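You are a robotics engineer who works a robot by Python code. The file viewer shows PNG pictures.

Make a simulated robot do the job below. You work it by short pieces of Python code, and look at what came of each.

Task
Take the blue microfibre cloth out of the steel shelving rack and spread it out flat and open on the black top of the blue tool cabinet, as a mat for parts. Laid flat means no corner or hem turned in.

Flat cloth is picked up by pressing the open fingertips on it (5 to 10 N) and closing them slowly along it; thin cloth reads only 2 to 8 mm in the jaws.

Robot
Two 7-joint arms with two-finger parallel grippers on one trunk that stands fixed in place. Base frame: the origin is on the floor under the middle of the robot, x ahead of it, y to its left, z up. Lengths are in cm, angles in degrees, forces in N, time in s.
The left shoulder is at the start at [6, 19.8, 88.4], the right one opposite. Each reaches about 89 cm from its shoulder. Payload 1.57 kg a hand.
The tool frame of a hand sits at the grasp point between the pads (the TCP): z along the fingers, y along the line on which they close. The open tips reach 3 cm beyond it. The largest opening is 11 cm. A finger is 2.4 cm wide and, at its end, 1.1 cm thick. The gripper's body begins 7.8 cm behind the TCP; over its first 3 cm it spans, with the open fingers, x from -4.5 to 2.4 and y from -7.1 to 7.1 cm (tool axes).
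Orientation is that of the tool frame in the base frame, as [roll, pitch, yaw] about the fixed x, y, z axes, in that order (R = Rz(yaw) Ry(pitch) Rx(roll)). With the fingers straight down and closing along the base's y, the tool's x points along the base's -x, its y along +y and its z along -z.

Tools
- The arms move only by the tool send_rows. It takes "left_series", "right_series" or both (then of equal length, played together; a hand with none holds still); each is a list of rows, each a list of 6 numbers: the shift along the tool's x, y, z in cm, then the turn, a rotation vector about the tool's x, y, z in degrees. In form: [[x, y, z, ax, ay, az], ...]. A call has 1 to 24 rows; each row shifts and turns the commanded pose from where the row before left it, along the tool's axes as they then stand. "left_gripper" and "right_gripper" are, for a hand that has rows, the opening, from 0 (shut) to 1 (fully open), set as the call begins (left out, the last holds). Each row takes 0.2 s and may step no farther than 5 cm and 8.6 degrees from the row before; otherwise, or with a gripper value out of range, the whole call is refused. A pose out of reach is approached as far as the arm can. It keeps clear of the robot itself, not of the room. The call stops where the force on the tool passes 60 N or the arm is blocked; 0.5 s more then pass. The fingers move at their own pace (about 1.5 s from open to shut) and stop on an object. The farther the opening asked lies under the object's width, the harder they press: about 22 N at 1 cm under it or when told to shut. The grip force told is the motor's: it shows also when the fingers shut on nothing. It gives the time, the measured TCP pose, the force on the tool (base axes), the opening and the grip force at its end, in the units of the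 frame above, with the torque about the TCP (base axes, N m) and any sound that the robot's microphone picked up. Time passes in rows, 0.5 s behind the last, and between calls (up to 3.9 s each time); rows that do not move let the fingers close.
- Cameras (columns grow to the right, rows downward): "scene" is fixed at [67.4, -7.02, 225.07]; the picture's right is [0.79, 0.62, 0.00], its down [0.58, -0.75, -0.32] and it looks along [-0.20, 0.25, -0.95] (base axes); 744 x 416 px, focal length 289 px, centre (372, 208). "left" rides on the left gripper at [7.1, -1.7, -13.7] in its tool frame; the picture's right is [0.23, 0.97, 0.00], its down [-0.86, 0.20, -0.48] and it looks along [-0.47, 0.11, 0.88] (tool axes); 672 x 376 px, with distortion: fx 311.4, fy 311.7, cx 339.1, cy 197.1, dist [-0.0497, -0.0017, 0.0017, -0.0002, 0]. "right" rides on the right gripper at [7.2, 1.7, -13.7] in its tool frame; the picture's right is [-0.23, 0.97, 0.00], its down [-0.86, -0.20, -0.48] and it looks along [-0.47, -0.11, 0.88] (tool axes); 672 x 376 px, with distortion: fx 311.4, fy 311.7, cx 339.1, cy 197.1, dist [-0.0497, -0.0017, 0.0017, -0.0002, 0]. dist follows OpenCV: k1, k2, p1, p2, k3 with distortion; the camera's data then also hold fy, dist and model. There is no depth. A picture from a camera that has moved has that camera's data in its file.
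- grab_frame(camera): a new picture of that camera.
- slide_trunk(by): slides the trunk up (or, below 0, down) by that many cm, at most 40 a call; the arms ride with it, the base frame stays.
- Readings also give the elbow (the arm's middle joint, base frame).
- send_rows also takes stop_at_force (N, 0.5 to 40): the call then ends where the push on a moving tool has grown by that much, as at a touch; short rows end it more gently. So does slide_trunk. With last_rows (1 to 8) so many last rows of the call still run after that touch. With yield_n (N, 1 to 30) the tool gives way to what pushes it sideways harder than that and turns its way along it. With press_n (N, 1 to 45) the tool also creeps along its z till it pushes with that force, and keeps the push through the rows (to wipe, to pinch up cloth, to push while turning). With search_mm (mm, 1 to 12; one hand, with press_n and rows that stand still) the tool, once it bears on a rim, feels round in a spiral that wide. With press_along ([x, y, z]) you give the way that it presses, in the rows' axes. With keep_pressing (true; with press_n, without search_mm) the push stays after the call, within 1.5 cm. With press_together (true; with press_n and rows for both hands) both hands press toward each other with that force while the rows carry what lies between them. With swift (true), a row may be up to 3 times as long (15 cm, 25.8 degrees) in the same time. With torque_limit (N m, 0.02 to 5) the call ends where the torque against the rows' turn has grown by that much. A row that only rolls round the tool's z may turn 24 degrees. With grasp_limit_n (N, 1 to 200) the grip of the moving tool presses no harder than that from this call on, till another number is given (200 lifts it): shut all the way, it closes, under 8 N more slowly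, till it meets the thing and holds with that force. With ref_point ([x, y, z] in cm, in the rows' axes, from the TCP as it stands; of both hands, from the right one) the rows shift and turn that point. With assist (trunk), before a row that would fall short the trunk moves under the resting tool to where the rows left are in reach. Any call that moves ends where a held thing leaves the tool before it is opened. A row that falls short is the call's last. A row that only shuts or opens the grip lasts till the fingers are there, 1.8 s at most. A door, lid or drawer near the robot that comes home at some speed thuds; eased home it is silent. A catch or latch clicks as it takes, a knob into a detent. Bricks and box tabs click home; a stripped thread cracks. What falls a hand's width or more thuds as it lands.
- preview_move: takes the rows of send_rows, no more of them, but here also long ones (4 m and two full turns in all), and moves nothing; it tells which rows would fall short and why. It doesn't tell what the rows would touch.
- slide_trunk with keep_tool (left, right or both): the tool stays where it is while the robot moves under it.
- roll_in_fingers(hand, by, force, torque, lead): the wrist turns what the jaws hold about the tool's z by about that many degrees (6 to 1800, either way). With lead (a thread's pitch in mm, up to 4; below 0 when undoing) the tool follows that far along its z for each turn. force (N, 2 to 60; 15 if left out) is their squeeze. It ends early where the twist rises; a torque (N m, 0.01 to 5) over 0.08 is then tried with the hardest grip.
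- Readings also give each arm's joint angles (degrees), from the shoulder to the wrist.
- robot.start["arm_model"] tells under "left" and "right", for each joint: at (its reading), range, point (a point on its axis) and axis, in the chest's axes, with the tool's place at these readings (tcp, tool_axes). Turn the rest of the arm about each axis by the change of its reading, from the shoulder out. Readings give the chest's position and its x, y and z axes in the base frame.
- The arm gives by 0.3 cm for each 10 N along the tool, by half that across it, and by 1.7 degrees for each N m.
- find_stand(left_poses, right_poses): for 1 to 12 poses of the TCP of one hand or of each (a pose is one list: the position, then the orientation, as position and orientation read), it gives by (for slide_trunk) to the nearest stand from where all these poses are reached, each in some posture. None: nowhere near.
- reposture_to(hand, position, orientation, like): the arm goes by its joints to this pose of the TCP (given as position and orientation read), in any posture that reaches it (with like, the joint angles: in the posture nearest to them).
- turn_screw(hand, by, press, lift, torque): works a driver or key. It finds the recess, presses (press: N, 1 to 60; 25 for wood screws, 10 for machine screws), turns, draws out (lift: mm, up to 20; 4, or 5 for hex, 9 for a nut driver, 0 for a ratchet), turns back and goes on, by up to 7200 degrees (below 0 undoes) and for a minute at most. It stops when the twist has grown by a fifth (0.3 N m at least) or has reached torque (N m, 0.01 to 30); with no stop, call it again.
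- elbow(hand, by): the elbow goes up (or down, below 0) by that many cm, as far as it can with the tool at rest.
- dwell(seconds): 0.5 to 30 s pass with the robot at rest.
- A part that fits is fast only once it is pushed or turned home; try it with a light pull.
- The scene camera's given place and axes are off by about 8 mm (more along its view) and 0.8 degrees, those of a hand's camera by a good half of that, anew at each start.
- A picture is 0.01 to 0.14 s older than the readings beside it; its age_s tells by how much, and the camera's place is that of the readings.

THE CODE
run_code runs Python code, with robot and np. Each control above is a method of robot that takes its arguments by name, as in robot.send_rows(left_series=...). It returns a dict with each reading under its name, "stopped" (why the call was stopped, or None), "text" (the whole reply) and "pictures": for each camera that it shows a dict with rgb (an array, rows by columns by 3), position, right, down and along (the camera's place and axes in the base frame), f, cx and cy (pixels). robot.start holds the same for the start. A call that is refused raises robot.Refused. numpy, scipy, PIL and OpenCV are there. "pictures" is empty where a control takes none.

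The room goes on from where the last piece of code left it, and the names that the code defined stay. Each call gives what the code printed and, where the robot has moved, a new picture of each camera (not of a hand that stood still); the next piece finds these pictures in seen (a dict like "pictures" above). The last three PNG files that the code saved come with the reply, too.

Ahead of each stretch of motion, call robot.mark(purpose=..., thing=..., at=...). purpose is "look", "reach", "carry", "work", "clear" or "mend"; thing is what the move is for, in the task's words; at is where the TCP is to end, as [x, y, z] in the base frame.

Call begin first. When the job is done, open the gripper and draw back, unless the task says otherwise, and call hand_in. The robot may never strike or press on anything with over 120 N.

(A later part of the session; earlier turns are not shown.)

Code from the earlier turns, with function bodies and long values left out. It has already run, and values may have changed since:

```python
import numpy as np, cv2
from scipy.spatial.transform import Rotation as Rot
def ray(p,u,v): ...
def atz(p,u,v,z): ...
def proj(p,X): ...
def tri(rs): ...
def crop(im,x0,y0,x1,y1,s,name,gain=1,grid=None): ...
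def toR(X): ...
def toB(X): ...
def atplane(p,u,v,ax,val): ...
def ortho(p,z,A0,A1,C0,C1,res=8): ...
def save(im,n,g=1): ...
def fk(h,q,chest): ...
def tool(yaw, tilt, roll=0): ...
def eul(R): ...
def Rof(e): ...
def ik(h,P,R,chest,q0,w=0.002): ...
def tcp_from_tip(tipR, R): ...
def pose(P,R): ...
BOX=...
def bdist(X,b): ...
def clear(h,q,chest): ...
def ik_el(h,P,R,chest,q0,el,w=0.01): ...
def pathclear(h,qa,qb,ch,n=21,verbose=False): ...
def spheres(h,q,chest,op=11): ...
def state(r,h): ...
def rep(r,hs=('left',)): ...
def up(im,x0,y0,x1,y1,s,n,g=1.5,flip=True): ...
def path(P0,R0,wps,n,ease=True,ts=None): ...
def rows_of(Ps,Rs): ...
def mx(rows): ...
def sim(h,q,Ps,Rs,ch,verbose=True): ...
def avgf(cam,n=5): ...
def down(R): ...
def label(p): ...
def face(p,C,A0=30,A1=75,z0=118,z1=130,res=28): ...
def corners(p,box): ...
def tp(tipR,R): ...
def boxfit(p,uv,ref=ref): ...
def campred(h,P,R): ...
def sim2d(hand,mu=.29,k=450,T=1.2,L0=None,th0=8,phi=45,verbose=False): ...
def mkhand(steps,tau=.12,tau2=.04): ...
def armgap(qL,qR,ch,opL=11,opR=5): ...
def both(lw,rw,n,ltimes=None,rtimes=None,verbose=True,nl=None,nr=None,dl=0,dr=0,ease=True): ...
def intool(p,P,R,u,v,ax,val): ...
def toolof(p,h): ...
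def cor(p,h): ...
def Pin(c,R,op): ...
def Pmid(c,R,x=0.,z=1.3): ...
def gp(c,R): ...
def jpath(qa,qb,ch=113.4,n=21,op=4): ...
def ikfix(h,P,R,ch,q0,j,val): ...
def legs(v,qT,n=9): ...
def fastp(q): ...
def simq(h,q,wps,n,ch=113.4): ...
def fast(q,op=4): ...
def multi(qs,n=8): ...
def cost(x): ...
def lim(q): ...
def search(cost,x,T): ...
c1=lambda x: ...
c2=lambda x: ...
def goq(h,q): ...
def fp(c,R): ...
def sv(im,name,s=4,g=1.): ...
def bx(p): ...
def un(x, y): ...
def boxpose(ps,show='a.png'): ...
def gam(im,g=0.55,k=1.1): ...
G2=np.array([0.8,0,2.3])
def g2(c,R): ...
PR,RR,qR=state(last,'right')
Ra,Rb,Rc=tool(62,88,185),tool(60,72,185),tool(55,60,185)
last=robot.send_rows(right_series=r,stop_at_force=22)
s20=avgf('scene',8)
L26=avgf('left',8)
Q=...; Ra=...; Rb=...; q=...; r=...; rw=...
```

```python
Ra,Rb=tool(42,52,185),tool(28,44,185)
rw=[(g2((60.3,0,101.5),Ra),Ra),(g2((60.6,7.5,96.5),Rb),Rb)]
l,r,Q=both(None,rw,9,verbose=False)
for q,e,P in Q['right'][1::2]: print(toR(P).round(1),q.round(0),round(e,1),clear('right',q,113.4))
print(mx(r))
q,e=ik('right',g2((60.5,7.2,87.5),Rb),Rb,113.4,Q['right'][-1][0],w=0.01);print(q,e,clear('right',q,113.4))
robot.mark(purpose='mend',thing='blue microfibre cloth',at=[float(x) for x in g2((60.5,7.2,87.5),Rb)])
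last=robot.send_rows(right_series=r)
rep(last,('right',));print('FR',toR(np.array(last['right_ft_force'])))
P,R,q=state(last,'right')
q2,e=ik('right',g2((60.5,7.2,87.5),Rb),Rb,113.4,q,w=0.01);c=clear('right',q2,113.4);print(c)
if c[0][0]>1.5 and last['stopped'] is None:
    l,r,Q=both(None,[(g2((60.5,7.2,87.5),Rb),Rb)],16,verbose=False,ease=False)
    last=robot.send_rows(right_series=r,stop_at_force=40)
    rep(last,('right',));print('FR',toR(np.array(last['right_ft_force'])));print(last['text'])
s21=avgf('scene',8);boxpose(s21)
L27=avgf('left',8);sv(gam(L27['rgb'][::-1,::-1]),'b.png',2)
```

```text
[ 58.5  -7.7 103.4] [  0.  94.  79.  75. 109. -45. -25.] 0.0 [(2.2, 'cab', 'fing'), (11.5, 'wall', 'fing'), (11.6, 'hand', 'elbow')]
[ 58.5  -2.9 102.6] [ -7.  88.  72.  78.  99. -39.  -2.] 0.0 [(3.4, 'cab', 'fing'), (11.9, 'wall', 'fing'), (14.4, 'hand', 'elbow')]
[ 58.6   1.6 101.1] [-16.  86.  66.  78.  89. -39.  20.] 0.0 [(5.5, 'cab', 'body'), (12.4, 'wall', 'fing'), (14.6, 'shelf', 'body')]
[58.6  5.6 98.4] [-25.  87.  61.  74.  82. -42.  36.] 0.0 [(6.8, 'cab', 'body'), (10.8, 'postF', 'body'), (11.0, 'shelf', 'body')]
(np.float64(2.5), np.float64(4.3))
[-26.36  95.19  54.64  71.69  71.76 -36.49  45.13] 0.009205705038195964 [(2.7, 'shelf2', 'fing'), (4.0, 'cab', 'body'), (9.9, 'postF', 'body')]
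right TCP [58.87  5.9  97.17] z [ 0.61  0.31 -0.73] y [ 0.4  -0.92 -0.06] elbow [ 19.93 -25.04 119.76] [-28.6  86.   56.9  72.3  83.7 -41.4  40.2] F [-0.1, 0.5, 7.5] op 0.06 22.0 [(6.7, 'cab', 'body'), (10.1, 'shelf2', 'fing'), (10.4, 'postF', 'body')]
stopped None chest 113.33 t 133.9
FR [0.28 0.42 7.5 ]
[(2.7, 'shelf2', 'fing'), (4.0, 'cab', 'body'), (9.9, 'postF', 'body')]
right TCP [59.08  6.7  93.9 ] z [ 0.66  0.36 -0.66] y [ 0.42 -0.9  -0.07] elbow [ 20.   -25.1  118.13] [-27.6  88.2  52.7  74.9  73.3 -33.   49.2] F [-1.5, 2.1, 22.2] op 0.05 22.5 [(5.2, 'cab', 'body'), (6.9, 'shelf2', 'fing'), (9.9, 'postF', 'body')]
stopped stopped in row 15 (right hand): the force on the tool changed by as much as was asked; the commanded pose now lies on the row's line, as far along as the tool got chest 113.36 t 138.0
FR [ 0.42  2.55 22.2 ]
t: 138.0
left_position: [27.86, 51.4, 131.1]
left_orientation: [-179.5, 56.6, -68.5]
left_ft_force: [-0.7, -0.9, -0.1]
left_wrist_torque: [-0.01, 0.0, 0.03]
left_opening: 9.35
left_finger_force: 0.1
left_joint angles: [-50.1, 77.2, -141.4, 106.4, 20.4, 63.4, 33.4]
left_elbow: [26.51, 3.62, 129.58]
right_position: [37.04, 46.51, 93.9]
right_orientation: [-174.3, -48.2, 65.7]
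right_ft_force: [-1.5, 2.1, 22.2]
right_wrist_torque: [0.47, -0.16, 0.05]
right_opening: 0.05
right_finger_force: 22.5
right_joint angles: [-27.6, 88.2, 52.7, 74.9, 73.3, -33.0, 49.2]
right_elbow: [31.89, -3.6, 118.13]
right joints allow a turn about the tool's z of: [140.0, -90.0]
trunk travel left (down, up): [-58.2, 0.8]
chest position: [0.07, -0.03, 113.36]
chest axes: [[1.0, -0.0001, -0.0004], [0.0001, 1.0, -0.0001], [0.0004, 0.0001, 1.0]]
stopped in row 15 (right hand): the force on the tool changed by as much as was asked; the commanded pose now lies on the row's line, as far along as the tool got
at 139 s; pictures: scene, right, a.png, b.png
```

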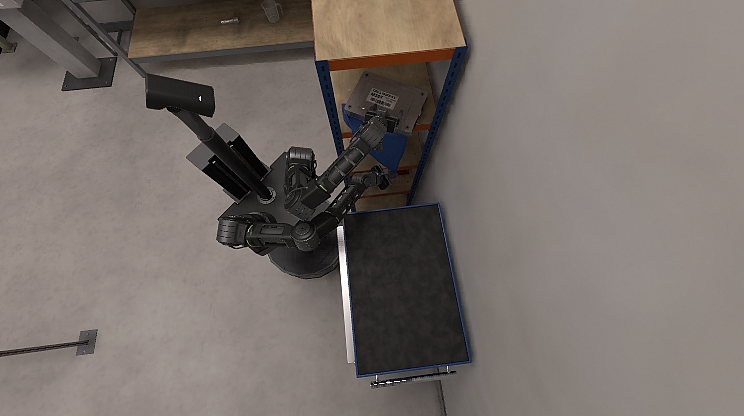

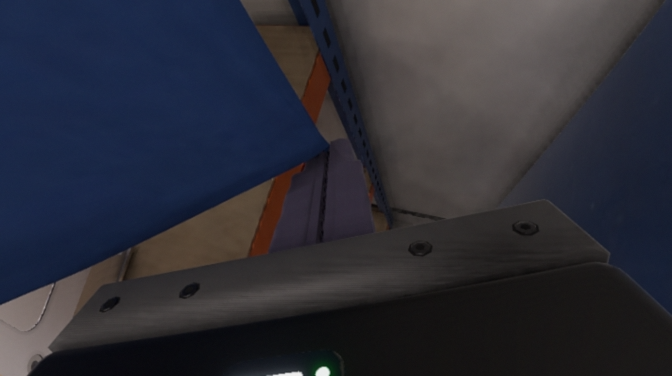

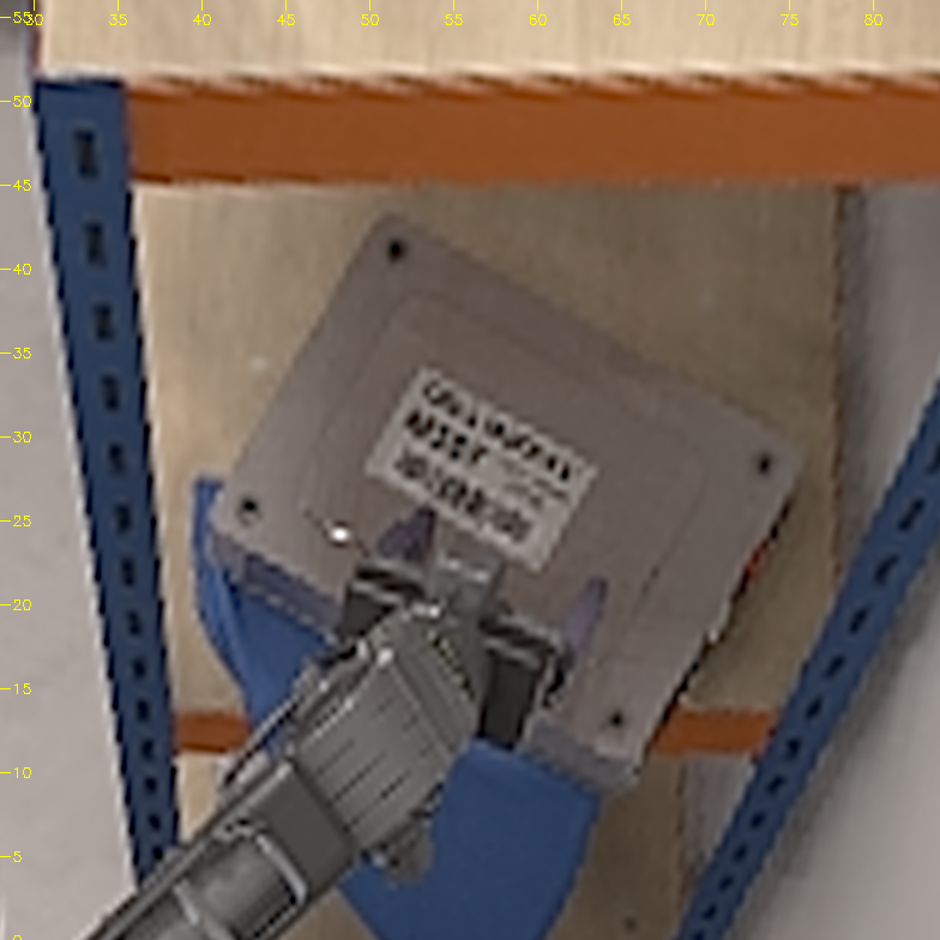

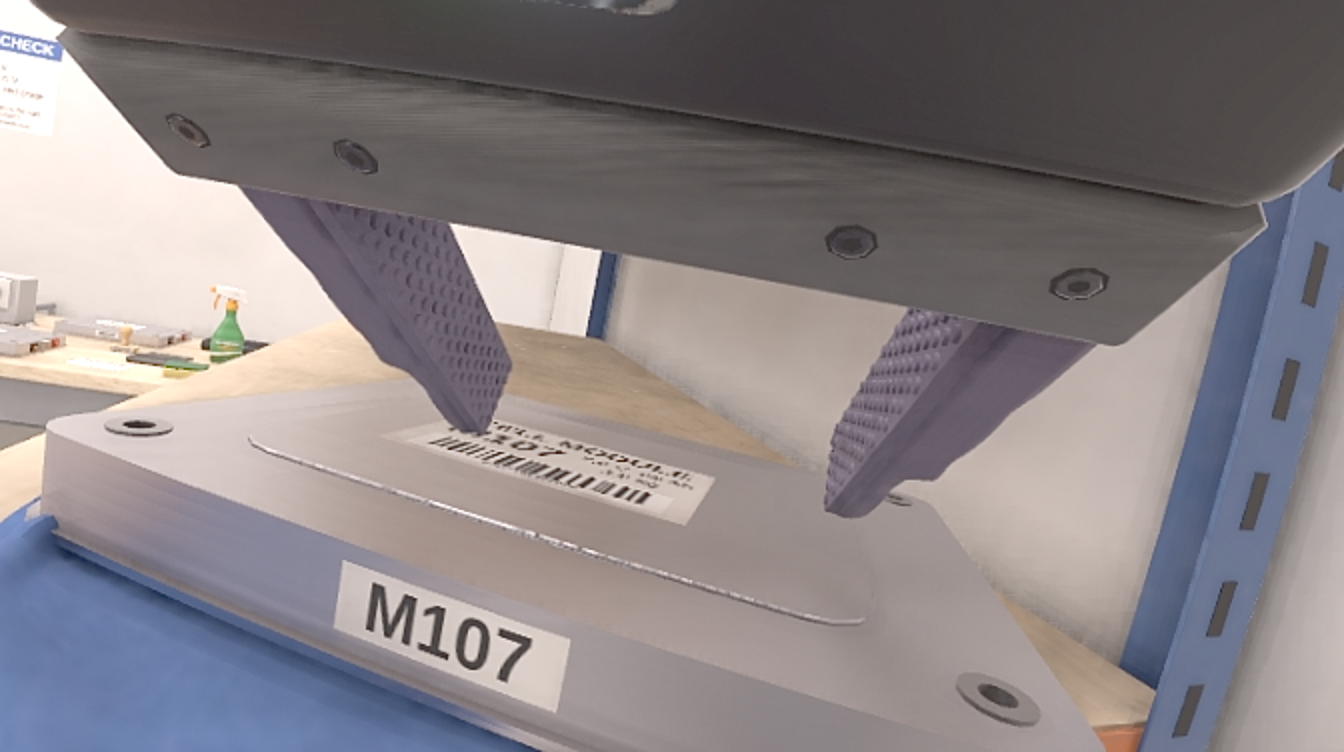

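```python
ch=113.36
PL,RL,qL=state(last,'left');PR,RR,qR=state(last,'right')
qR2,e=ik('right',PR+np.array([0,0,3.5]),RR,ch,qR,w=0.01)
def mkbox(c,rot):
    Rm=Rot.from_euler('z',rot,degrees=True).as_matrix()
    def d(X):
        L=np.abs((X-np.array([c[0],c[1],124.2]))@Rm)-np.array([15.2,11.2,1.9])
        return np.linalg.norm(np.maximum(L,0),axis=1)+np.minimum(L.max(1),0)
    return d
boxd=mkbox((57.8,26),-29.5)
def clr(h,q,op=0.5):
    o=spheres(h,q,ch,op);X=toR(np.array([s[0] for s in o]));r=np.array([s[1] for s in o]);res=[]
    for n,b in list(BOX.items())+[('box',None)]:
        d=(boxd(X) if b is None else bdist(X,b))-r;i=d.argmin();res.append((round(float(d[i]),1),n,o[i][2]))
    return sorted(res)[:2]
HK=np.array([63.6,12,122.5]);out=[]
for yaw in (50,65,80):
  for tilt in (70,85,100):
    for roll in (0,45,-45,90,-90):
      R=tool(yaw,tilt,roll)
      for P in ([69,5,118],[70,7,121],[68,3,115]):
        P=np.array(P,float);cp=campred('left',toB(P),R);cpos=toR(cp['position'])
        uv=proj(cp,toB(HK[None]))[0]
        if not(60<uv[0]<620 and 20<uv[1]<140) or cpos[2]>116:continue
        q,e=ik('left',toB(P),R,ch,qL,w=0.01)
        if e>.3:continue
        out.append((yaw,tilt,roll,P,cpos.round(0),uv.round(0),q.round(0),toR(fk('left',q,ch)[2][3]).round(0),clr('left',q)[0],armgap(q,qR2,ch,1,1)))
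for o in out:print(*o)
```

```text
50 85 45 [ 70.   7. 121.] [ 58.  -1. 116.] [511. 139.] [ -44.   96. -115.  110.   13.   31.   21.] [ 22. -21. 118.] (2.7, 'box', 'fing') (-11.1, 'elbow', 'elbow')
50 85 90 [ 68.   3. 115.] [ 54.  -3. 115.] [533.  38.] [ -51.   96. -103.  111.   -5.   35.   -1.] [ 19. -21. 118.] (6.3, 'wall', 'fing') (-11.3, 'elbow', 'elbow')
50 100 45 [ 70.   7. 121.] [ 59.  -0. 112.] [507. 137.] [ -37.  114. -118.  112.   14.   27.   31.] [ 23. -21. 108.] (2.7, 'box', 'fing') (-3.5, 'elbow', 'elbow')
50 100 90 [ 69.   5. 118.] [ 55.  -1. 114.] [467.  28.] [ -44.  109. -108.  112.   -7.   31.    6.] [ 21. -21. 111.] (4.7, 'box', 'fing') (-4.8, 'elbow', 'elbow')
50 100 90 [ 68.   3. 115.] [ 54.  -3. 111.] [495.  31.] [ -46.  113. -105.  111.   -5.   35.    8.] [ 19. -21. 109.] (5.4, 'cab', 'elbow') (-2.6, 'elbow', 'elbow')
65 85 45 [ 70.   7. 121.] [ 61.  -4. 116.] [488. 131.] [ -34.   98. -119.   94.   12.   53.   25.] [ 27. -20. 116.] (2.7, 'box', 'fing') (-9.3, 'elbow', 'elbow')
65 85 90 [ 68.   3. 115.] [ 56.  -7. 115.] [504.  62.] [ -41.   97. -106.   95.   -0.   56.   -4.] [ 24. -21. 117.] (6.7, 'wall', 'fing') (-9.4, 'elbow', 'elbow')
65 100 45 [ 70.   7. 121.] [ 61.  -3. 112.] [482. 121.] [ -29.  111. -122.   96.    9.   49.   33.] [ 28. -20. 109.] (2.6, 'box', 'fing') (-2.7, 'elbow', 'elbow')
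65 100 90 [ 69.   5. 118.] [ 57.  -4. 114.] [440.  42.] [ -35.  106. -110.   96.   -5.   52.    2.] [ 25. -20. 111.] (4.3, 'box', 'fing') (-5.0, 'elbow', 'elbow')
65 100 90 [ 68.   3. 115.] [ 56.  -6. 111.] [465.  52.] [ -37.  110. -108.   95.   -4.   56.    4.] [ 24. -21. 110.] (5.5, 'cab', 'elbow') (-3.1, 'elbow', 'elbow')
80 85 45 [ 70.   7. 121.] [ 64.  -6. 116.] [463. 130.] [ -22.   96. -123.   76.   11.   74.   29.] [ 33. -18. 115.] (1.6, 'wall', 'body') (-6.8, 'elbow', 'fore')
80 85 90 [ 68.   3. 115.] [ 59.  -9. 115.] [481.  90.] [ -29.   97. -110.   77.    4.   77.   -4.] [ 30. -19. 115.] (6.0, 'wall', 'body') (-8.6, 'elbow', 'elbow')
80 100 45 [ 70.   7. 121.] [ 64.  -5. 112.] [454. 114.] [ -19.  106. -125.   79.    6.   71.   34.] [ 33. -17. 110.] (1.5, 'wall', 'body') (-2.3, 'elbow', 'elbow')
80 100 90 [ 69.   5. 118.] [ 60.  -7. 114.] [418.  62.] [ -24.  103. -114.   79.   -3.   73.   -2.] [ 31. -18. 111.] (3.9, 'box', 'fing') (-4.5, 'elbow', 'elbow')
80 100 90 [ 68.   3. 115.] [ 59.  -9. 111.] [442.  77.] [ -25.  107. -113.   78.   -2.   77.   -0.] [ 30. -19. 110.] (5.4, 'cab', 'elbow') (-3.3, 'elbow', 'elbow')
at 139 s; pictures: none, as the robot has not moved
```

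```python
out=[]
rs=[]
for Pg,yaw,tilt in (((55,6,98),20,55),((58,7,97),22,58),((52,7,99),15,55)):
    R=tool(yaw,tilt,185);P=g2(Pg,R)
    for el in ([18,-30,110],[16,-33,104]):
        q,e=ik_el('right',P,R,ch,qR,np.array(el,float),w=0.02)
        print('R',Pg,yaw,tilt,q.round(0),round(e,2),toR(fk('right',q,ch)[2][3]).round(0),clr('right',q));rs.append(q)
for yaw in (50,62,75):
  for tilt in (65,75,85):
    for roll in (0,30,60):
      R=tool(yaw,tilt,roll)
      for P in ([69,5,118],[70,6,121],[66,4,121]):
        P=np.array(P,float);cp=campred('left',toB(P),R);cpos=toR(cp['position'])
        uv=proj(cp,toB(HK[None]))[0]
        if not(60<uv[0]<620 and 20<uv[1]<205) or cpos[2]>119.5:continue
        q,e=ik_el('left',toB(P),R,ch,qL,np.array([24,-14,134.]),w=0.02)
        if e>.5:continue
        g=[armgap(q,x,ch,1,1) for x in rs];i=int(np.argmax([x[0] for x in g]))
        if g[i][0]>2 and clr('left',q)[0][0]>2:print(yaw,tilt,roll,P,cpos.round(0),uv.round(0),q.round(0),toR(fk('left',q,ch)[2][3]).round(0),clr('left',q)[0],i,g[i],'now',armgap(q,qR2,ch,1,1)[0])
```

```text
R (55, 6, 98) 20 55 [-11. 101.  74. 100.  39. -61.  63.] 0.0 [ 18. -31. 110.] [(6.4, 'cab', 'body'), (6.4, 'postF', 'body')]
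R (55, 6, 98) 20 55 [ -8. 112.  82. 100.  34. -67.  55.] 0.0 [ 18. -30. 105.] [(5.8, 'hand', 'elbow'), (5.9, 'cab', 'elbow')]
R (58, 7, 97) 22 58 [-13. 101.  72.  93.  38. -52.  63.] 0.0 [ 19. -30. 110.] [(6.1, 'cab', 'body'), (6.9, 'postF', 'body')]
R (58, 7, 97) 22 58 [-10. 112.  80.  93.  33. -58.  53.] 0.0 [ 18. -29. 105.] [(4.7, 'cab', 'elbow'), (4.7, 'hand', 'elbow')]
R (52, 7, 99) 15 55 [-13. 102.  76. 105.  36. -71.  72.] 0.0 [ 19. -30. 110.] [(3.3, 'postF', 'body'), (8.5, 'cab', 'body')]
R (52, 7, 99) 15 55 [-11. 112.  82. 105.  30. -76.  63.] 0.0 [ 18. -29. 105.] [(3.3, 'postF', 'body'), (6.6, 'hand', 'elbow')]
50 65 60 [ 69.   5. 118.] [ 56.  -3. 119.] [546. 140.] [ -55.   63. -101.  105.  -18.   42.   22.] [ 22. -13. 134.] (4.4, 'box', 'fing') 0 (5.9, 'cam', 'cam') now 2.9
50 75 30 [ 70.   6. 121.] [ 59.  -4. 118.] [519. 175.] [-54.  63. -99. 105. -35.  41.  66.] [ 22. -13. 134.] (3.1, 'box', 'fing') 2 (7.1, 'cam', 'cam') now 3.4
50 75 60 [ 69.   5. 118.] [ 56.  -3. 117.] [535. 133.] [-55.  62. -94. 108. -41.  43.  44.] [ 22. -13. 134.] (4.5, 'box', 'fing') 0 (4.6, 'cam', 'cam') now 0.9
50 85 30 [ 70.   6. 121.] [ 59.  -4. 115.] [516. 172.] [-53.  62. -93. 108. -56.  46.  87.] [ 22. -13. 134.] (3.2, 'box', 'fing') 0 (6.6, 'upper', 'wrist') now 1.8
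50 85 60 [ 69.   5. 118.] [ 56.  -2. 114.] [524. 126.] [-53.  61. -87. 111. -59.  49.  63.] [ 23. -13. 134.] (4.6, 'box', 'fing') 0 (4.0, 'cam', 'cam') now -0.8
50 85 60 [ 70.   6. 121.] [ 57.  -1. 117.] [503.  83.] [-53.  62. -93. 108. -56.  46.  57.] [ 22. -13. 134.] (3.4, 'box', 'fing') 0 (5.5, 'cam', 'cam') now 0.5
62 65 60 [ 69.   5. 118.] [ 57.  -5. 119.] [525. 147.] [-47.  62. -95.  94. -20.  57.  29.] [ 25. -13. 133.] (4.5, 'box', 'fing') 2 (7.8, 'cam', 'cam') now 3.7
62 75 30 [ 70.   6. 121.] [ 61.  -6. 118.] [498. 171.] [-46.  62. -93.  93. -32.  58.  67.] [ 26. -13. 133.] (3.3, 'box', 'fing') 2 (8.9, 'upper', 'wrist') now 3.5
62 75 60 [ 69.   5. 118.] [ 57.  -5. 117.] [513. 137.] [-47.  62. -89.  96. -36.  59.  43.] [ 25. -13. 133.] (4.6, 'box', 'fing') 2 (6.3, 'cam', 'cam') now 2.8
62 85 30 [ 69.   5. 118.] [ 60.  -7. 112.] [484. 202.] [-44.  62. -82.  98. -50.  63.  86.] [ 26. -13. 132.] (4.4, 'box', 'fing') 2 (8.1, 'cam', 'cam') now 1.7
62 85 30 [ 70.   6. 121.] [ 61.  -6. 115.] [495. 163.] [-45.  62. -87.  96. -47.  61.  81.] [ 26. -13. 133.] (3.2, 'box', 'fing') 2 (8.6, 'upper', 'wrist') now 2.6
62 85 60 [ 69.   5. 118.] [ 58.  -5. 114.] [501. 126.] [-44.  62. -82.  98. -50.  63.  56.] [ 26. -13. 132.] (4.4, 'box', 'fing') 2 (5.3, 'cam', 'cam') now 1.7
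62 85 60 [ 70.   6. 121.] [ 59.  -4. 117.] [483.  84.] [-45.  62. -87.  96. -47.  61.  51.] [ 26. -13. 133.] (3.4, 'box', 'fing') 2 (6.7, 'cam', 'cam') now 2.6
75 65 60 [ 69.   5. 118.] [ 60.  -8. 119.] [503. 158.] [-37.  62. -89.  80. -19.  74.  33.] [ 30. -13. 132.] (4.2, 'wall', 'body') 2 (7.2, 'upper', 'wrist') now 2.8
75 75 30 [ 70.   6. 121.] [ 64.  -8. 118.] [473. 169.] [-35.  62. -87.  78. -30.  75.  67.] [ 31. -13. 131.] (2.1, 'wall', 'body') 2 (6.8, 'upper', 'wrist') now 2.5
75 75 60 [ 69.   5. 118.] [ 60.  -8. 117.] [489. 145.] [-36.  62. -83.  82. -31.  75.  43.] [ 30. -13. 131.] (4.3, 'box', 'fing') 2 (6.9, 'upper', 'wrist') now 2.1
75 85 30 [ 69.   5. 118.] [ 63.  -8. 112.] [459. 195.] [-34.  63. -78.  83. -43.  78.  81.] [ 31. -13. 130.] (3.1, 'wall', 'body') 2 (6.4, 'upper', 'wrist') now 1.3
75 85 30 [ 70.   6. 121.] [ 64.  -7. 115.] [470. 157.] [-34.  63. -82.  81. -42.  77.  76.] [ 31. -13. 130.] (2.1, 'wall', 'body') 2 (6.5, 'upper', 'wrist') now 1.8
75 85 60 [ 69.   5. 118.] [ 60.  -7. 114.] [476. 132.] [-34.  63. -78.  83. -43.  78.  51.] [ 31. -13. 130.] (4.0, 'box', 'fing') 2 (6.4, 'upper', 'wrist') now 1.3
75 85 60 [ 70.   6. 121.] [ 61.  -6. 117.] [460.  91.] [-34.  63. -82.  81. -42.  77.  46.] [ 31. -13. 130.] (3.0, 'box', 'fing') 2 (6.5, 'upper', 'wrist') now 1.8
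at 139 s; pictures: none, as the robot has not moved
```

```python
Rr_=tool(20,55,185)
l,r,Q=both([(toB(np.array([60,7,131.])),tool(63,60,5)),(toB(np.array([66,3,127.5])),tool(62,70,15))],[(g2((55,6,98),Rr_),Rr_)],9,nr=7)
for (a,_,_),(b,_,_) in zip(Q['left'],Q['right']): print(clr('left',a,6)[0],clr('right',b)[0],armgap(a,b,ch,6,1))
```

```text
steps (np.float64(2.5), np.float64(4.4)) (np.float64(1.3), np.float64(1.7))
1 L [ 57.  13. 131.] [ -51.   80. -140.  103.   21.   67.   35.] 0.0 (6.5, 'shelf', 'fing') | R [57.  6. 95.] [-25.  86.  53.  82.  64. -35.  61.] 0.0 (5.6, 'cab', 'body') | (0.7, 'elbow', 'elbow')
3 L [ 59.   9. 131.] [ -50.   81. -137.   98.   21.   70.   37.] 0.0 (6.9, 'shelf', 'fing') | R [55.  6. 97.] [-22.  83.  55.  91.  55. -40.  71.] 0.0 (5.9, 'cab', 'body') | (-0.8, 'elbow', 'elbow')
5 L [ 62.   5. 130.] [ -47.   83. -133.   93.   21.   70.   37.] 0.0 (7.9, 'wall', 'fing') | R [53.  5. 98.] [-20.  81.  57.  98.  49. -45.  80.] 0.0 (6.3, 'cab', 'body') | (-3.1, 'elbow', 'elbow')
7 L [ 65.   3. 128.] [ -43.   88. -129.   90.   21.   67.   38.] 0.0 (4.7, 'wall', 'fing') | R [53.  5. 99.] [-19.  81.  57. 100.  47. -46.  82.] 0.0 (6.4, 'cab', 'body') | (-6.5, 'elbow', 'elbow')
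8 L [ 66.   3. 128.] [ -42.   89. -128.   89.   21.   66.   38.] 0.0 (3.8, 'wall', 'fing') | R [53.  5. 99.] [-19.  81.  57. 100.  47. -46.  82.] 0.0 (6.4, 'cab', 'body') | (-7.3, 'elbow', 'elbow')
every row is in reach
(2.5, 'box', 'fing') (5.4, 'cab', 'body') (1.5, 'elbow', 'elbow')
(2.5, 'box', 'fing') (5.6, 'cab', 'body') (0.7, 'elbow', 'elbow')
(2.4, 'box', 'fing') (5.8, 'cab', 'body') (0.0, 'elbow', 'elbow')
(2.7, 'box', 'fing') (5.9, 'cab', 'body') (-0.8, 'elbow', 'elbow')
(3.0, 'box', 'fing') (6.1, 'cab', 'body') (-1.6, 'elbow', 'elbow')
(3.3, 'box', 'fing') (6.3, 'cab', 'body') (-3.1, 'elbow', 'elbow')
(3.0, 'box', 'fing') (6.4, 'cab', 'body') (-4.9, 'elbow', 'elbow')
(2.2, 'box', 'fing') (6.4, 'cab', 'body') (-6.5, 'elbow', 'elbow')
(1.7, 'box', 'fing') (6.4, 'cab', 'body') (-7.3, 'elbow', 'elbow')
at 139 s; pictures: scene
```

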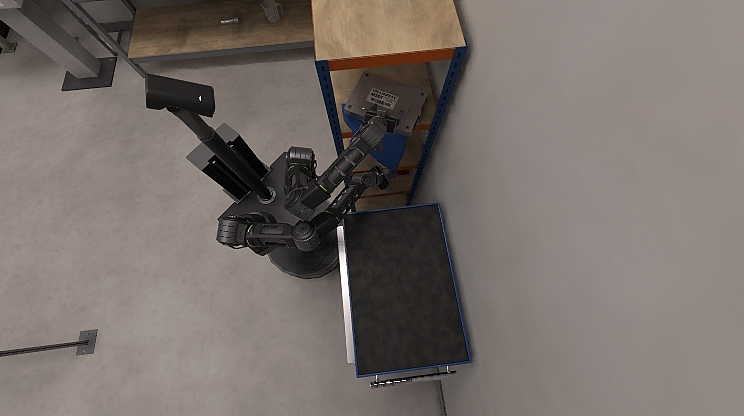

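```python
qRt=rs[0]
for s in np.linspace(0,1,6):
    q=qR+(qRt-qR)*s;T,R,p,_=fk('right',q,ch);print(toR(T).round(1),round(np.linalg.norm(toR(T+R@G2)-HK),1),toR(p[3]).round(0),clr('right',q),armgap(qL,q,ch,9,1))
Ra=tool(62,62,10);qa,e=ik_el('left',toB(np.array([64,1,130.])),Ra,ch,qL,np.array([24,-14,134.]),w=0.02);print(qa.round(0),e)
Rv=tool(62,80,25);qv,e=ik_el('left',toB(np.array([69.5,4.5,120.5])),Rv,ch,qa,np.array([24,-14,134.]),w=0.02);print(qv.round(0),e)
for a,b in ((qL,qa),(qa,qv),(qL,qv)):
  print('--')
  for s in np.linspace(0,1,7):
    q=a+(b-a)*s;T,R,p,_=fk('left',q,ch);print(toR(T).round(1),toR(p[3]).round(0),clr('left',q,4),armgap(q,qRt,ch,4,1))
```

```text
[59.2  6.6 93.9] 29.9 [ 20. -25. 118.] [(5.2, 'cab', 'body'), (9.3, 'shelf2', 'fing')] (2.1, 'elbow', 'elbow')
[57.1  7.  92.9] 31.2 [ 20. -27. 116.] [(5.3, 'cab', 'body'), (8.3, 'postF', 'body')] (3.9, 'elbow', 'elbow')
[55.4  7.1 92.9] 31.4 [ 20. -28. 115.] [(5.6, 'cab', 'body'), (7.0, 'postF', 'body')] (5.5, 'elbow', 'elbow')
[54.1  7.  94. ] 30.6 [ 19. -29. 113.] [(6.0, 'cab', 'body'), (6.2, 'postF', 'body')] (6.9, 'elbow', 'elbow')
[53.3  6.4 95.9] 29.0 [ 19. -30. 111.] [(6.0, 'postF', 'body'), (6.3, 'cab', 'body')] (7.8, 'elbow', 'elbow')
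[52.8  5.3 98.7] 26.6 [ 18. -31. 110.] [(6.4, 'cab', 'body'), (6.4, 'postF', 'body')] (6.3, 'upper', 'wrist')
[ -54.   66. -112.   83.   -6.   73.   59.] 0.0013697653290208368
[-46.  62. -88.  94. -41.  62.  80.] 0.0010438837505243202
--
[ 56.   16.5 131.1] [ 21. -17. 130.] [(2.5, 'box', 'fing'), (6.4, 'shelf', 'fing')] (6.3, 'upper', 'wrist')
[ 57.7  14.5 130.5] [ 21. -16. 130.] [(1.8, 'box', 'fing'), (5.7, 'shelf', 'fing')] (6.3, 'upper', 'wrist')
[ 59.3  12.2 130.1] [ 21. -16. 131.] [(1.3, 'box', 'fing'), (5.6, 'shelf', 'fing')] (6.4, 'upper', 'wrist')
[ 60.7   9.8 129.8] [ 21. -15. 132.] [(1.0, 'box', 'fing'), (5.9, 'shelf', 'fing')] (6.5, 'upper', 'wrist')
[ 62.    7.  129.7] [ 21. -15. 132.] [(1.3, 'box', 'fing'), (7.2, 'shelf', 'fing')] (6.6, 'upper', 'wrist')
[ 63.1   4.1 129.7] [ 21. -14. 133.] [(3.2, 'box', 'fing'), (9.2, 'postB', 'fing')] (6.7, 'upper', 'wrist')
[ 64.   1. 130.] [ 21. -14. 133.] [(5.1, 'box', 'fing'), (8.6, 'wall', 'fing')] (6.8, 'upper', 'wrist')
--
[ 64.   1. 130.] [ 21. -14. 133.] [(5.1, 'box', 'fing'), (8.6, 'wall', 'fing')] (6.8, 'upper', 'wrist')
[ 64.9   2.2 128.5] [ 22. -14. 133.] [(3.2, 'box', 'fing'), (7.8, 'wall', 'fing')] (6.6, 'upper', 'wrist')
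[ 65.7   3.2 127. ] [ 23. -14. 133.] [(1.6, 'box', 'fing'), (6.9, 'wall', 'fing')] (6.4, 'upper', 'wrist')
[ 66.6   3.9 125.5] [ 24. -14. 133.] [(0.5, 'box', 'fing'), (6.0, 'wall', 'fing')] (6.2, 'upper', 'wrist')
[ 67.6   4.3 123.9] [ 24. -14. 133.] [(0.2, 'box', 'fing'), (5.1, 'wall', 'fing')] (6.0, 'upper', 'wrist')
[ 68.5   4.6 122.3] [ 25. -13. 133.] [(0.8, 'box', 'fing'), (4.1, 'wall', 'fing')] (5.8, 'upper', 'wrist')
[ 69.5   4.5 120.5] [ 26. -13. 133.] [(1.9, 'box', 'fing'), (3.2, 'wall', 'fing')] (5.5, 'upper', 'wrist')
--
[ 56.   16.5 131.1] [ 21. -17. 130.] [(2.5, 'box', 'fing'), (6.4, 'shelf', 'fing')] (6.3, 'upper', 'wrist')
[ 57.5  16.5 128.6] [ 22. -16. 130.] [(-0.2, 'box', 'fing'), (3.7, 'shelf', 'fing')] (6.1, 'upper', 'wrist')
[ 59.3  15.8 126.6] [ 23. -16. 131.] [(-2.4, 'box', 'fing'), (1.5, 'shelf', 'fing')] (5.9, 'upper', 'wrist')
[ 61.6  14.4 125. ] [ 24. -15. 131.] [(-3.0, 'box', 'fing'), (-0.2, 'shelf', 'fing')] (5.8, 'upper', 'wrist')
[ 64.1  12.1 123.4] [ 25. -14. 132.] [(-2.9, 'box', 'fing'), (0.2, 'shelf', 'fing')] (5.6, 'upper', 'wrist')
[ 66.9   8.9 121.9] [ 25. -14. 132.] [(-1.6, 'box', 'fing'), (1.9, 'shelf', 'fing')] (5.6, 'upper', 'wrist')
[ 69.5   4.5 120.5] [ 26. -13. 133.] [(1.9, 'box', 'fing'), (3.2, 'wall', 'fing')] (5.5, 'upper', 'wrist')
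at 139 s; pictures: none, as the robot has not moved
```

```python
robot.mark(purpose='mend',thing='blue microfibre cloth',at=[float(x) for x in fk('right',qRt,ch)[0]])
last=goq('right',qRt);rep(last,('right',));print('FR',toR(np.array(last['right_ft_force'])))
Ra=tool(62,66,12)
l,r,Q=both([(toB(np.array([60,6.5,131.3])),tool(63,60,5)),(toB(np.array([66.5,-0.5,128.5])),Ra)],None,9,verbose=False)
qR=state(last,'right')[2]
g=[(clr('left',a,5)[0][0],armgap(a,qR,ch,5,1)[0]) for a,_,_ in Q['left']];print(g)
if last['stopped'] is None and min(x[1] for x in g)>1.5:
    robot.mark(purpose='look',thing='blue microfibre cloth',at=[float(x) for x in toB(np.array([70,3,120.5]))])
    last=robot.send_rows(left_series=l,left_gripper=0.25);rep(last,('left',))
    qL=state(last,'left')[2]
    qv,e=ik_el('left',toB(np.array([70,3,120.5])),Rv,ch,qL,np.array([24,-14,134.]),w=0.02);print(qv.round(0),e)
    for s in np.linspace(0,1,7):
        q=qL+(qv-qL)*s;T,R,p,_=fk('left',q,ch);print(toR(T).round(1),toR(p[3]).round(0),clr('left',q,3),armgap(q,qR,ch,3,1))
L28=avgf('left',8);sv(gam(L28['rgb'][::-1,::-1]),'b.png',2)
```

```text
right TCP [52.75  5.29 98.74] z [ 0.77  0.28 -0.58] y [ 0.3  -0.95 -0.07] elbow [ 18.29 -31.37 111.15] [-11.1  98.8  73.  100.   41.2 -59.3  64.6] F [0.3, 0.0, 1.1] op 0.06 21.5 [(6.3, 'cab', 'body'), (6.5, 'postF', 'body'), (9.9, 'hand', 'elbow')]
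stopped None chest 113.15 t 141.3
FR [ 0.21 -0.21  1.1 ]
[(2.8, 6.2), (2.8, 6.2), (2.9, 5.8), (3.4, 5.2), (3.9, 4.5), (4.5, 3.6), (4.5, 2.5), (4.7, 1.5), (5.1, 1.0)]
at 142 s; pictures: scene, right, b.png
```

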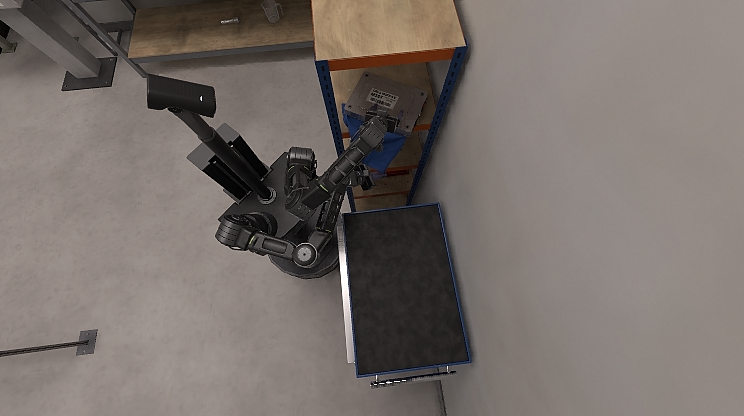

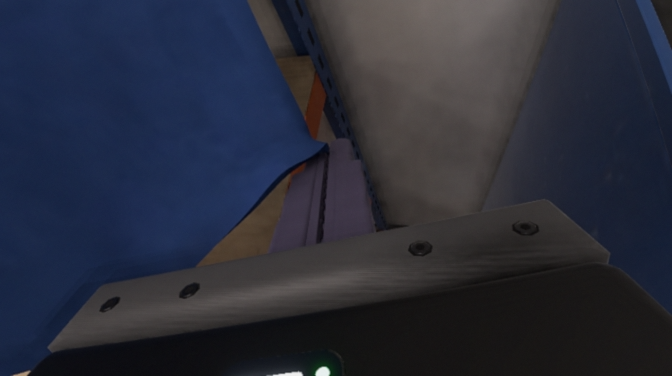

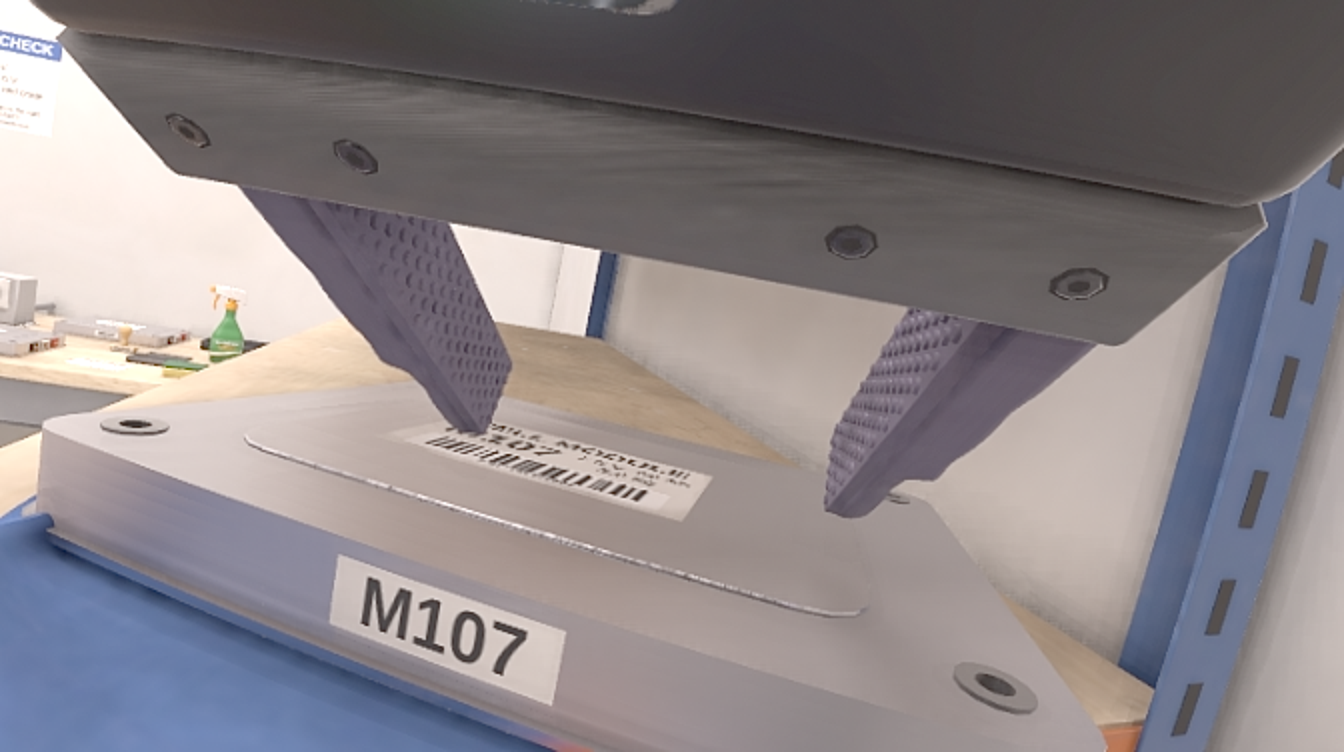

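```python
ch=last['chest position'][2]
l,r,Q=both([(toB(np.array([62.5,1.5,131.])),tool(62,60,8))],None,8,verbose=False)
g=[(clr('left',a,5)[0][0],armgap(a,qR,ch,5,1)[0]) for a,_,_ in Q['left']];print(g,mx(l))
robot.mark(purpose='look',thing='blue microfibre cloth',at=[float(x) for x in toB(np.array([70,3,120.5]))])
last=robot.send_rows(left_series=l,left_gripper=0.25);rep(last,('left',))
ch=last['chest position'][2];qL=state(last,'left')[2]
qv,e=ik_el('left',toB(np.array([70,2.5,120.5])),Rv,ch,qL,np.array([24,-14,134.]),w=0.02);print(qv.round(0),e)
for s in np.linspace(0,1,7):
    q=qL+(qv-qL)*s;T,R,p,_=fk('left',q,ch);print(toR(T).round(1),toR(p[3]).round(0),clr('left',q,3),armgap(q,qR,ch,3,1))
L28=avgf('left',8);sv(gam(L28['rgb'][::-1,::-1]),'b.png',2)
```

```text
[(2.5, 6.2), (2.4, 6.1), (2.4, 5.9), (2.5, 5.6), (3.1, 5.1), (4.1, 4.7), (5.3, 4.3), (5.9, 4.1)] (np.float64(2.4), np.float64(1.6))
left TCP [ 62.5    1.46 130.83] z [ 0.4   0.77 -0.5 ] y [-0.84  0.52  0.12] elbow [ 21.33 -16.43 129.85] [ -50.7   75.4 -124.6   83.9   11.3   75.    47. ] F [-0.7, 0.5, 0.3] op 2.7 0.0 [(7.3, 'wall', 'fing'), (10.8, 'postF', 'upper'), (10.8, 'shelf', 'fing')]
stopped None chest 113.38 t 144.1
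[-44.  62. -85.  90. -40.  65.  80.] 0.001470648197510558
[ 62.4   1.4 130.9] [ 22. -16. 130.] [(5.9, 'box', 'fing'), (10.6, 'wall', 'fing')] (6.2, 'upper', 'wrist')
[ 63.3   3.1 128.9] [ 23. -16. 130.] [(3.5, 'box', 'fing'), (9.7, 'wall', 'body')] (5.9, 'upper', 'wrist')
[ 64.3   4.2 127.1] [ 23. -16. 131.] [(1.5, 'box', 'fing'), (8.0, 'shelf', 'fing')] (5.7, 'upper', 'wrist')
[ 65.5   4.8 125.5] [ 24. -15. 131.] [(0.3, 'box', 'fing'), (6.8, 'shelf', 'fing')] (5.5, 'upper', 'wrist')
[ 66.9   4.7 123.8] [ 25. -15. 132.] [(0.0, 'box', 'fing'), (6.1, 'wall', 'body')] (5.4, 'upper', 'wrist')
[ 68.4   3.9 122.2] [ 26. -14. 132.] [(1.5, 'box', 'fing'), (4.7, 'wall', 'fing')] (5.2, 'upper', 'wrist')
[ 70.    2.5 120.5] [ 26. -13. 132.] [(3.1, 'wall', 'fing'), (3.9, 'box', 'fing')] (5.1, 'upper', 'wrist')
at 144 s; pictures: scene, left, b.png
```

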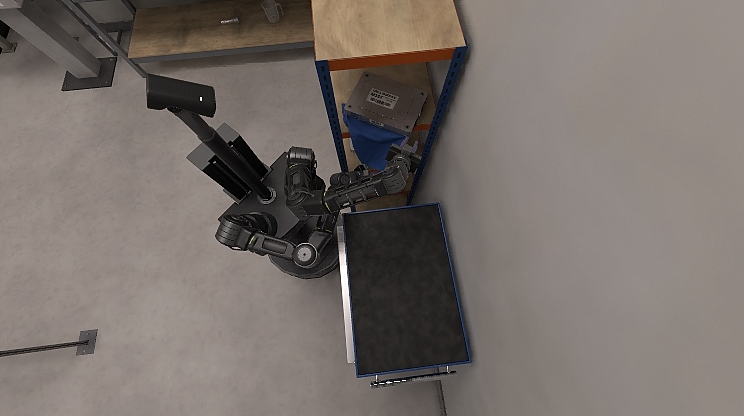

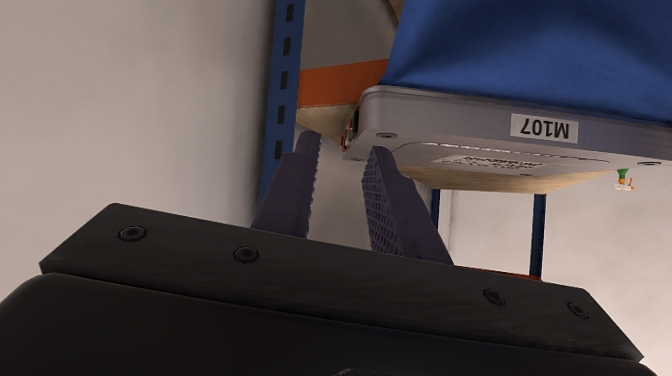

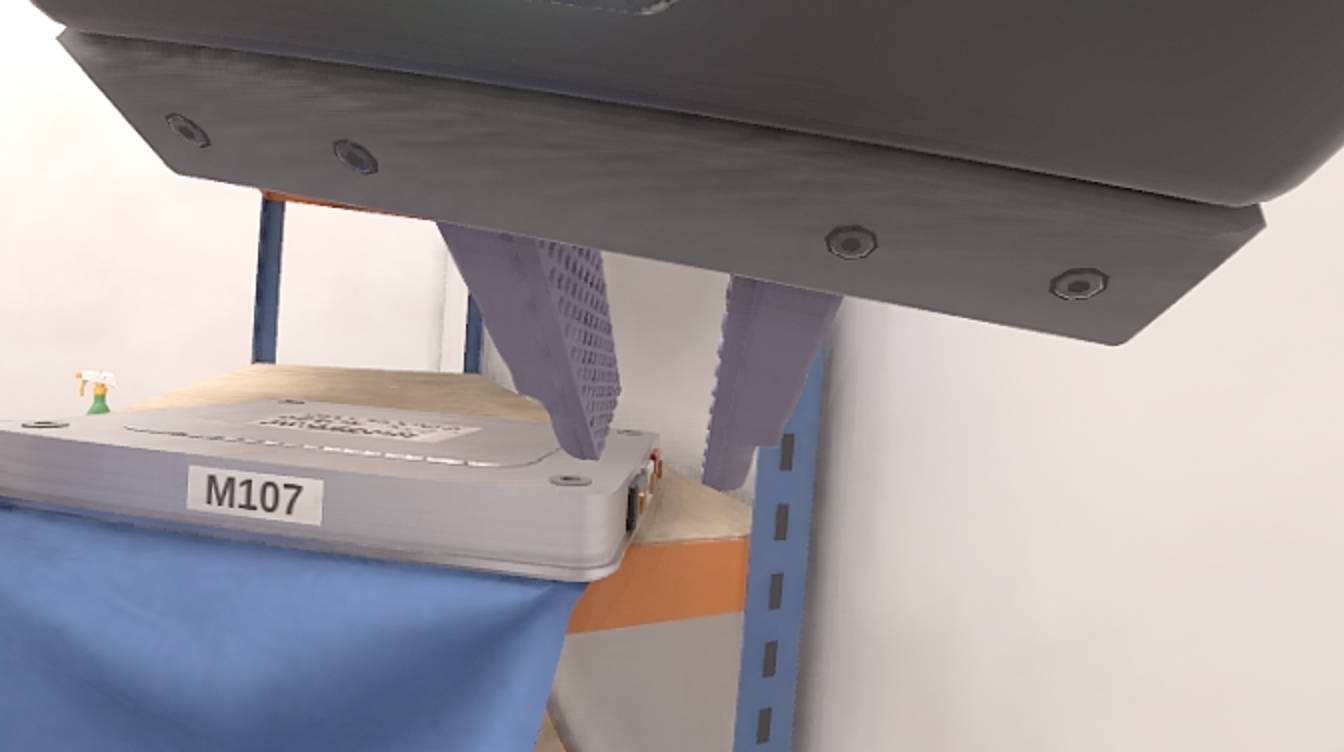

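```python
Rv=tool(64,84,18)
qv,e=ik_el('left',toB(np.array([69.5,-0.5,119.5])),Rv,ch,qL,np.array([24,-14,134.]),w=0.02);print(qv.round(0),e)
ok=True
for s in np.linspace(0,1,9):
    q=qL+(qv-qL)*s;T,R,p,_=fk('left',q,ch);c=clr('left',q,3);g=armgap(q,qR,ch,3,1);print(toR(T).round(1),toR(p[3]).round(0),c,g);ok&=c[0][0]>1.5 and g[0]>3
cp=campred('left',T,R);print(toR(cp['position']),proj(cp,toB(HK[None])))
if ok:
    last=goq('left',qv);rep(last,('left',))
    L29=avgf('left',20);sv(gam(L29['rgb'][::-1,::-1]),'b.png',2)
```

```text
[-41.  62. -77.  85. -46.  74.  92.] 0.0024340429337718376
[ 62.4   1.4 130.9] [ 22. -16. 130.] [(5.9, 'box', 'fing'), (10.6, 'wall', 'fing')] (6.2, 'upper', 'wrist')
[ 63.    2.5 128.9] [ 23. -16. 130.] [(4.1, 'box', 'fing'), (10.0, 'wall', 'body')] (5.9, 'upper', 'wrist')
[ 63.6   3.2 127.2] [ 23. -16. 130.] [(2.8, 'box', 'fing'), (8.8, 'wall', 'body')] (5.6, 'upper', 'wrist')
[ 64.4   3.5 125.6] [ 24. -16. 130.] [(2.1, 'box', 'fing'), (7.8, 'wall', 'body')] (5.3, 'upper', 'wrist')
[ 65.2   3.5 124.2] [ 25. -15. 131.] [(1.7, 'box', 'fing'), (6.9, 'wall', 'body')] (5.1, 'upper', 'wrist')
[ 66.2   3.1 122.9] [ 26. -15. 131.] [(1.7, 'box', 'fing'), (6.2, 'wall', 'body')] (4.9, 'upper', 'wrist')
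[ 67.2   2.3 121.7] [ 26. -14. 131.] [(2.4, 'box', 'fing'), (5.5, 'wall', 'body')] (4.7, 'upper', 'wrist')
[ 68.4   1.1 120.6] [ 27. -14. 131.] [(4.0, 'box', 'fing'), (4.7, 'wall', 'fing')] (4.6, 'upper', 'wrist')
[ 69.5  -0.5 119.5] [ 28. -14. 131.] [(3.5, 'wall', 'fing'), (6.2, 'box', 'fing')] (4.4, 'upper', 'wrist')
[ 62.67 -13.18 113.69] [[480.36 178.17]]
left TCP [ 69.41  -0.58 119.46] z [ 0.43  0.9  -0.1 ] y [-0.84  0.44  0.31] elbow [ 27.55 -13.99 131.32] [-41.5  62.7 -77.9  85.2 -44.8  73.6  91.7] F [0.2, 0.0, 0.8] op 2.7 0.1 [(0.3, 'wall', 'fing'), (9.6, 'shelf', 'fing'), (10.1, 'postB', 'fing')]
stopped None chest 113.41 t 146.0
at 146 s; pictures: scene, left, b.png
```

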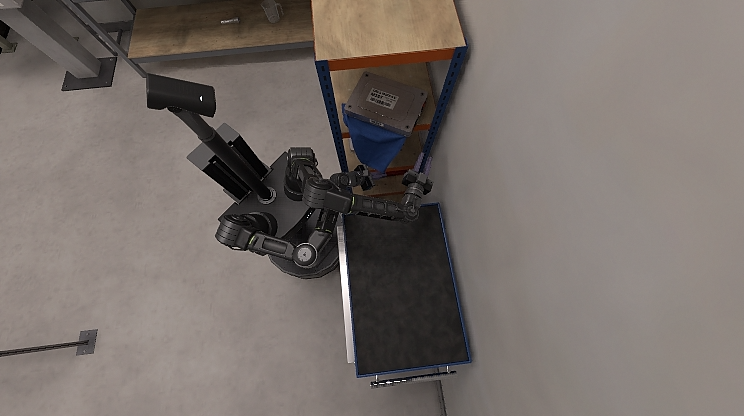

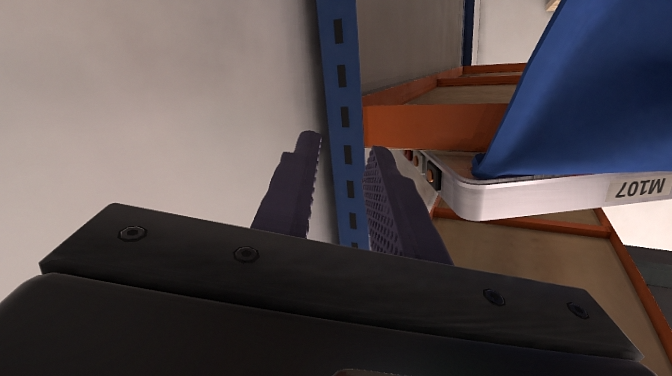

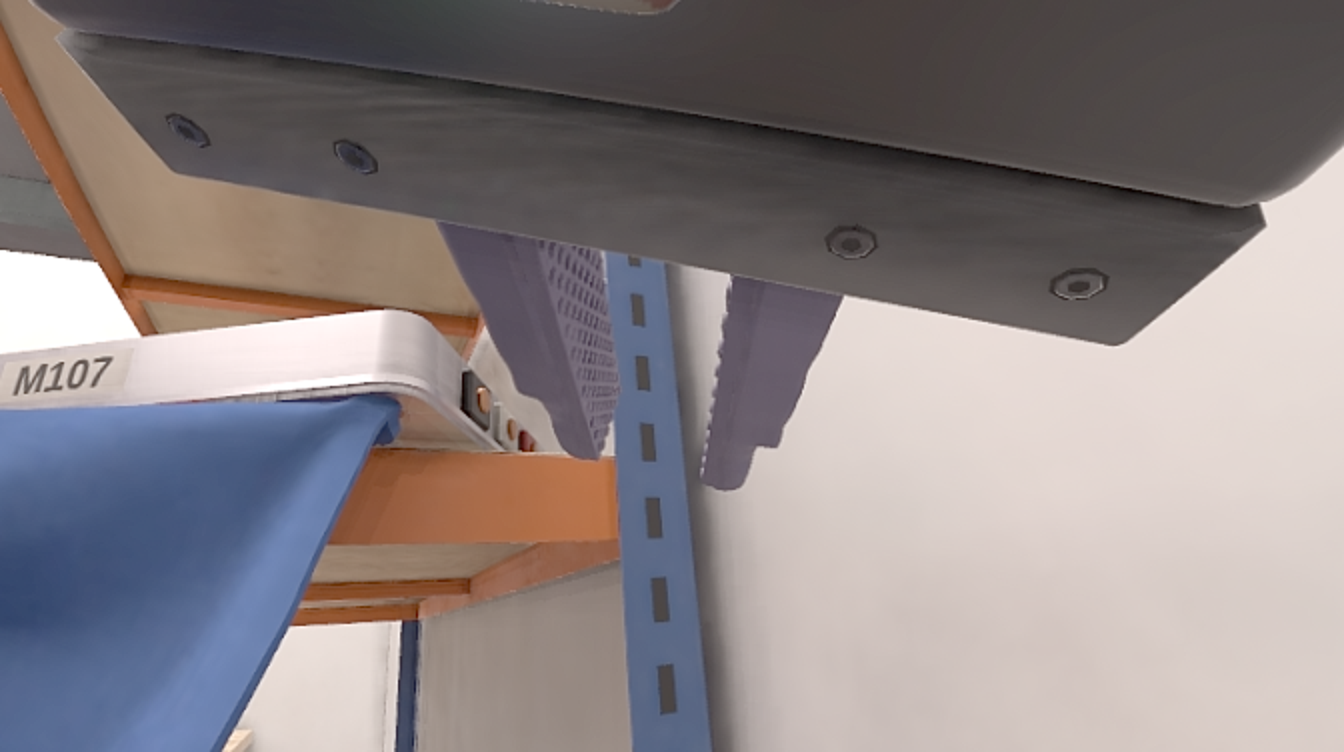

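```python
sv(gam(L29['rgb'][::-1,::-1][165:250,130:250]),'a.png',11)
sv(gam(L28['rgb'][::-1,::-1][235:320,230:350]),'b.png',11)
L28b=seen['left']
c=cor(L29,'left')
def uu(x,y): return 671-x/2,375-y/2
for n,(x,y) in dict(hook=(380,397),tip=(398,440),edge=(370,450),cornerb=(390,388),beamtop=(450,452)).items():
    u,v=uu(x,y);print(n,atplane(c,u,v,2,122.6),atplane(c,u,v,1,12.3),atplane(c,u,v,1,15))
```

```text
hook [ 63.87  11.11 122.6 ] [ 63.91  12.3  123.01] [ 64.    15.   123.93]
tip [ 65.    17.03 122.6 ] [ 64.7  12.3 121.3] [ 64.87  15.   122.04]
edge [ 63.9   19.07 122.6 ] [ 63.73  12.3  120.85] [ 63.79  15.   121.55]
cornerb [ 64.15  10.03 122.6 ] [ 64.25  12.3  123.42] [ 64.37  15.   124.39]
beamtop [ 67.62  18.82 122.6 ] [ 66.69  12.3  120.9 ] [ 67.07  15.   121.6 ]
at 146 s; pictures: a.png, b.png
```

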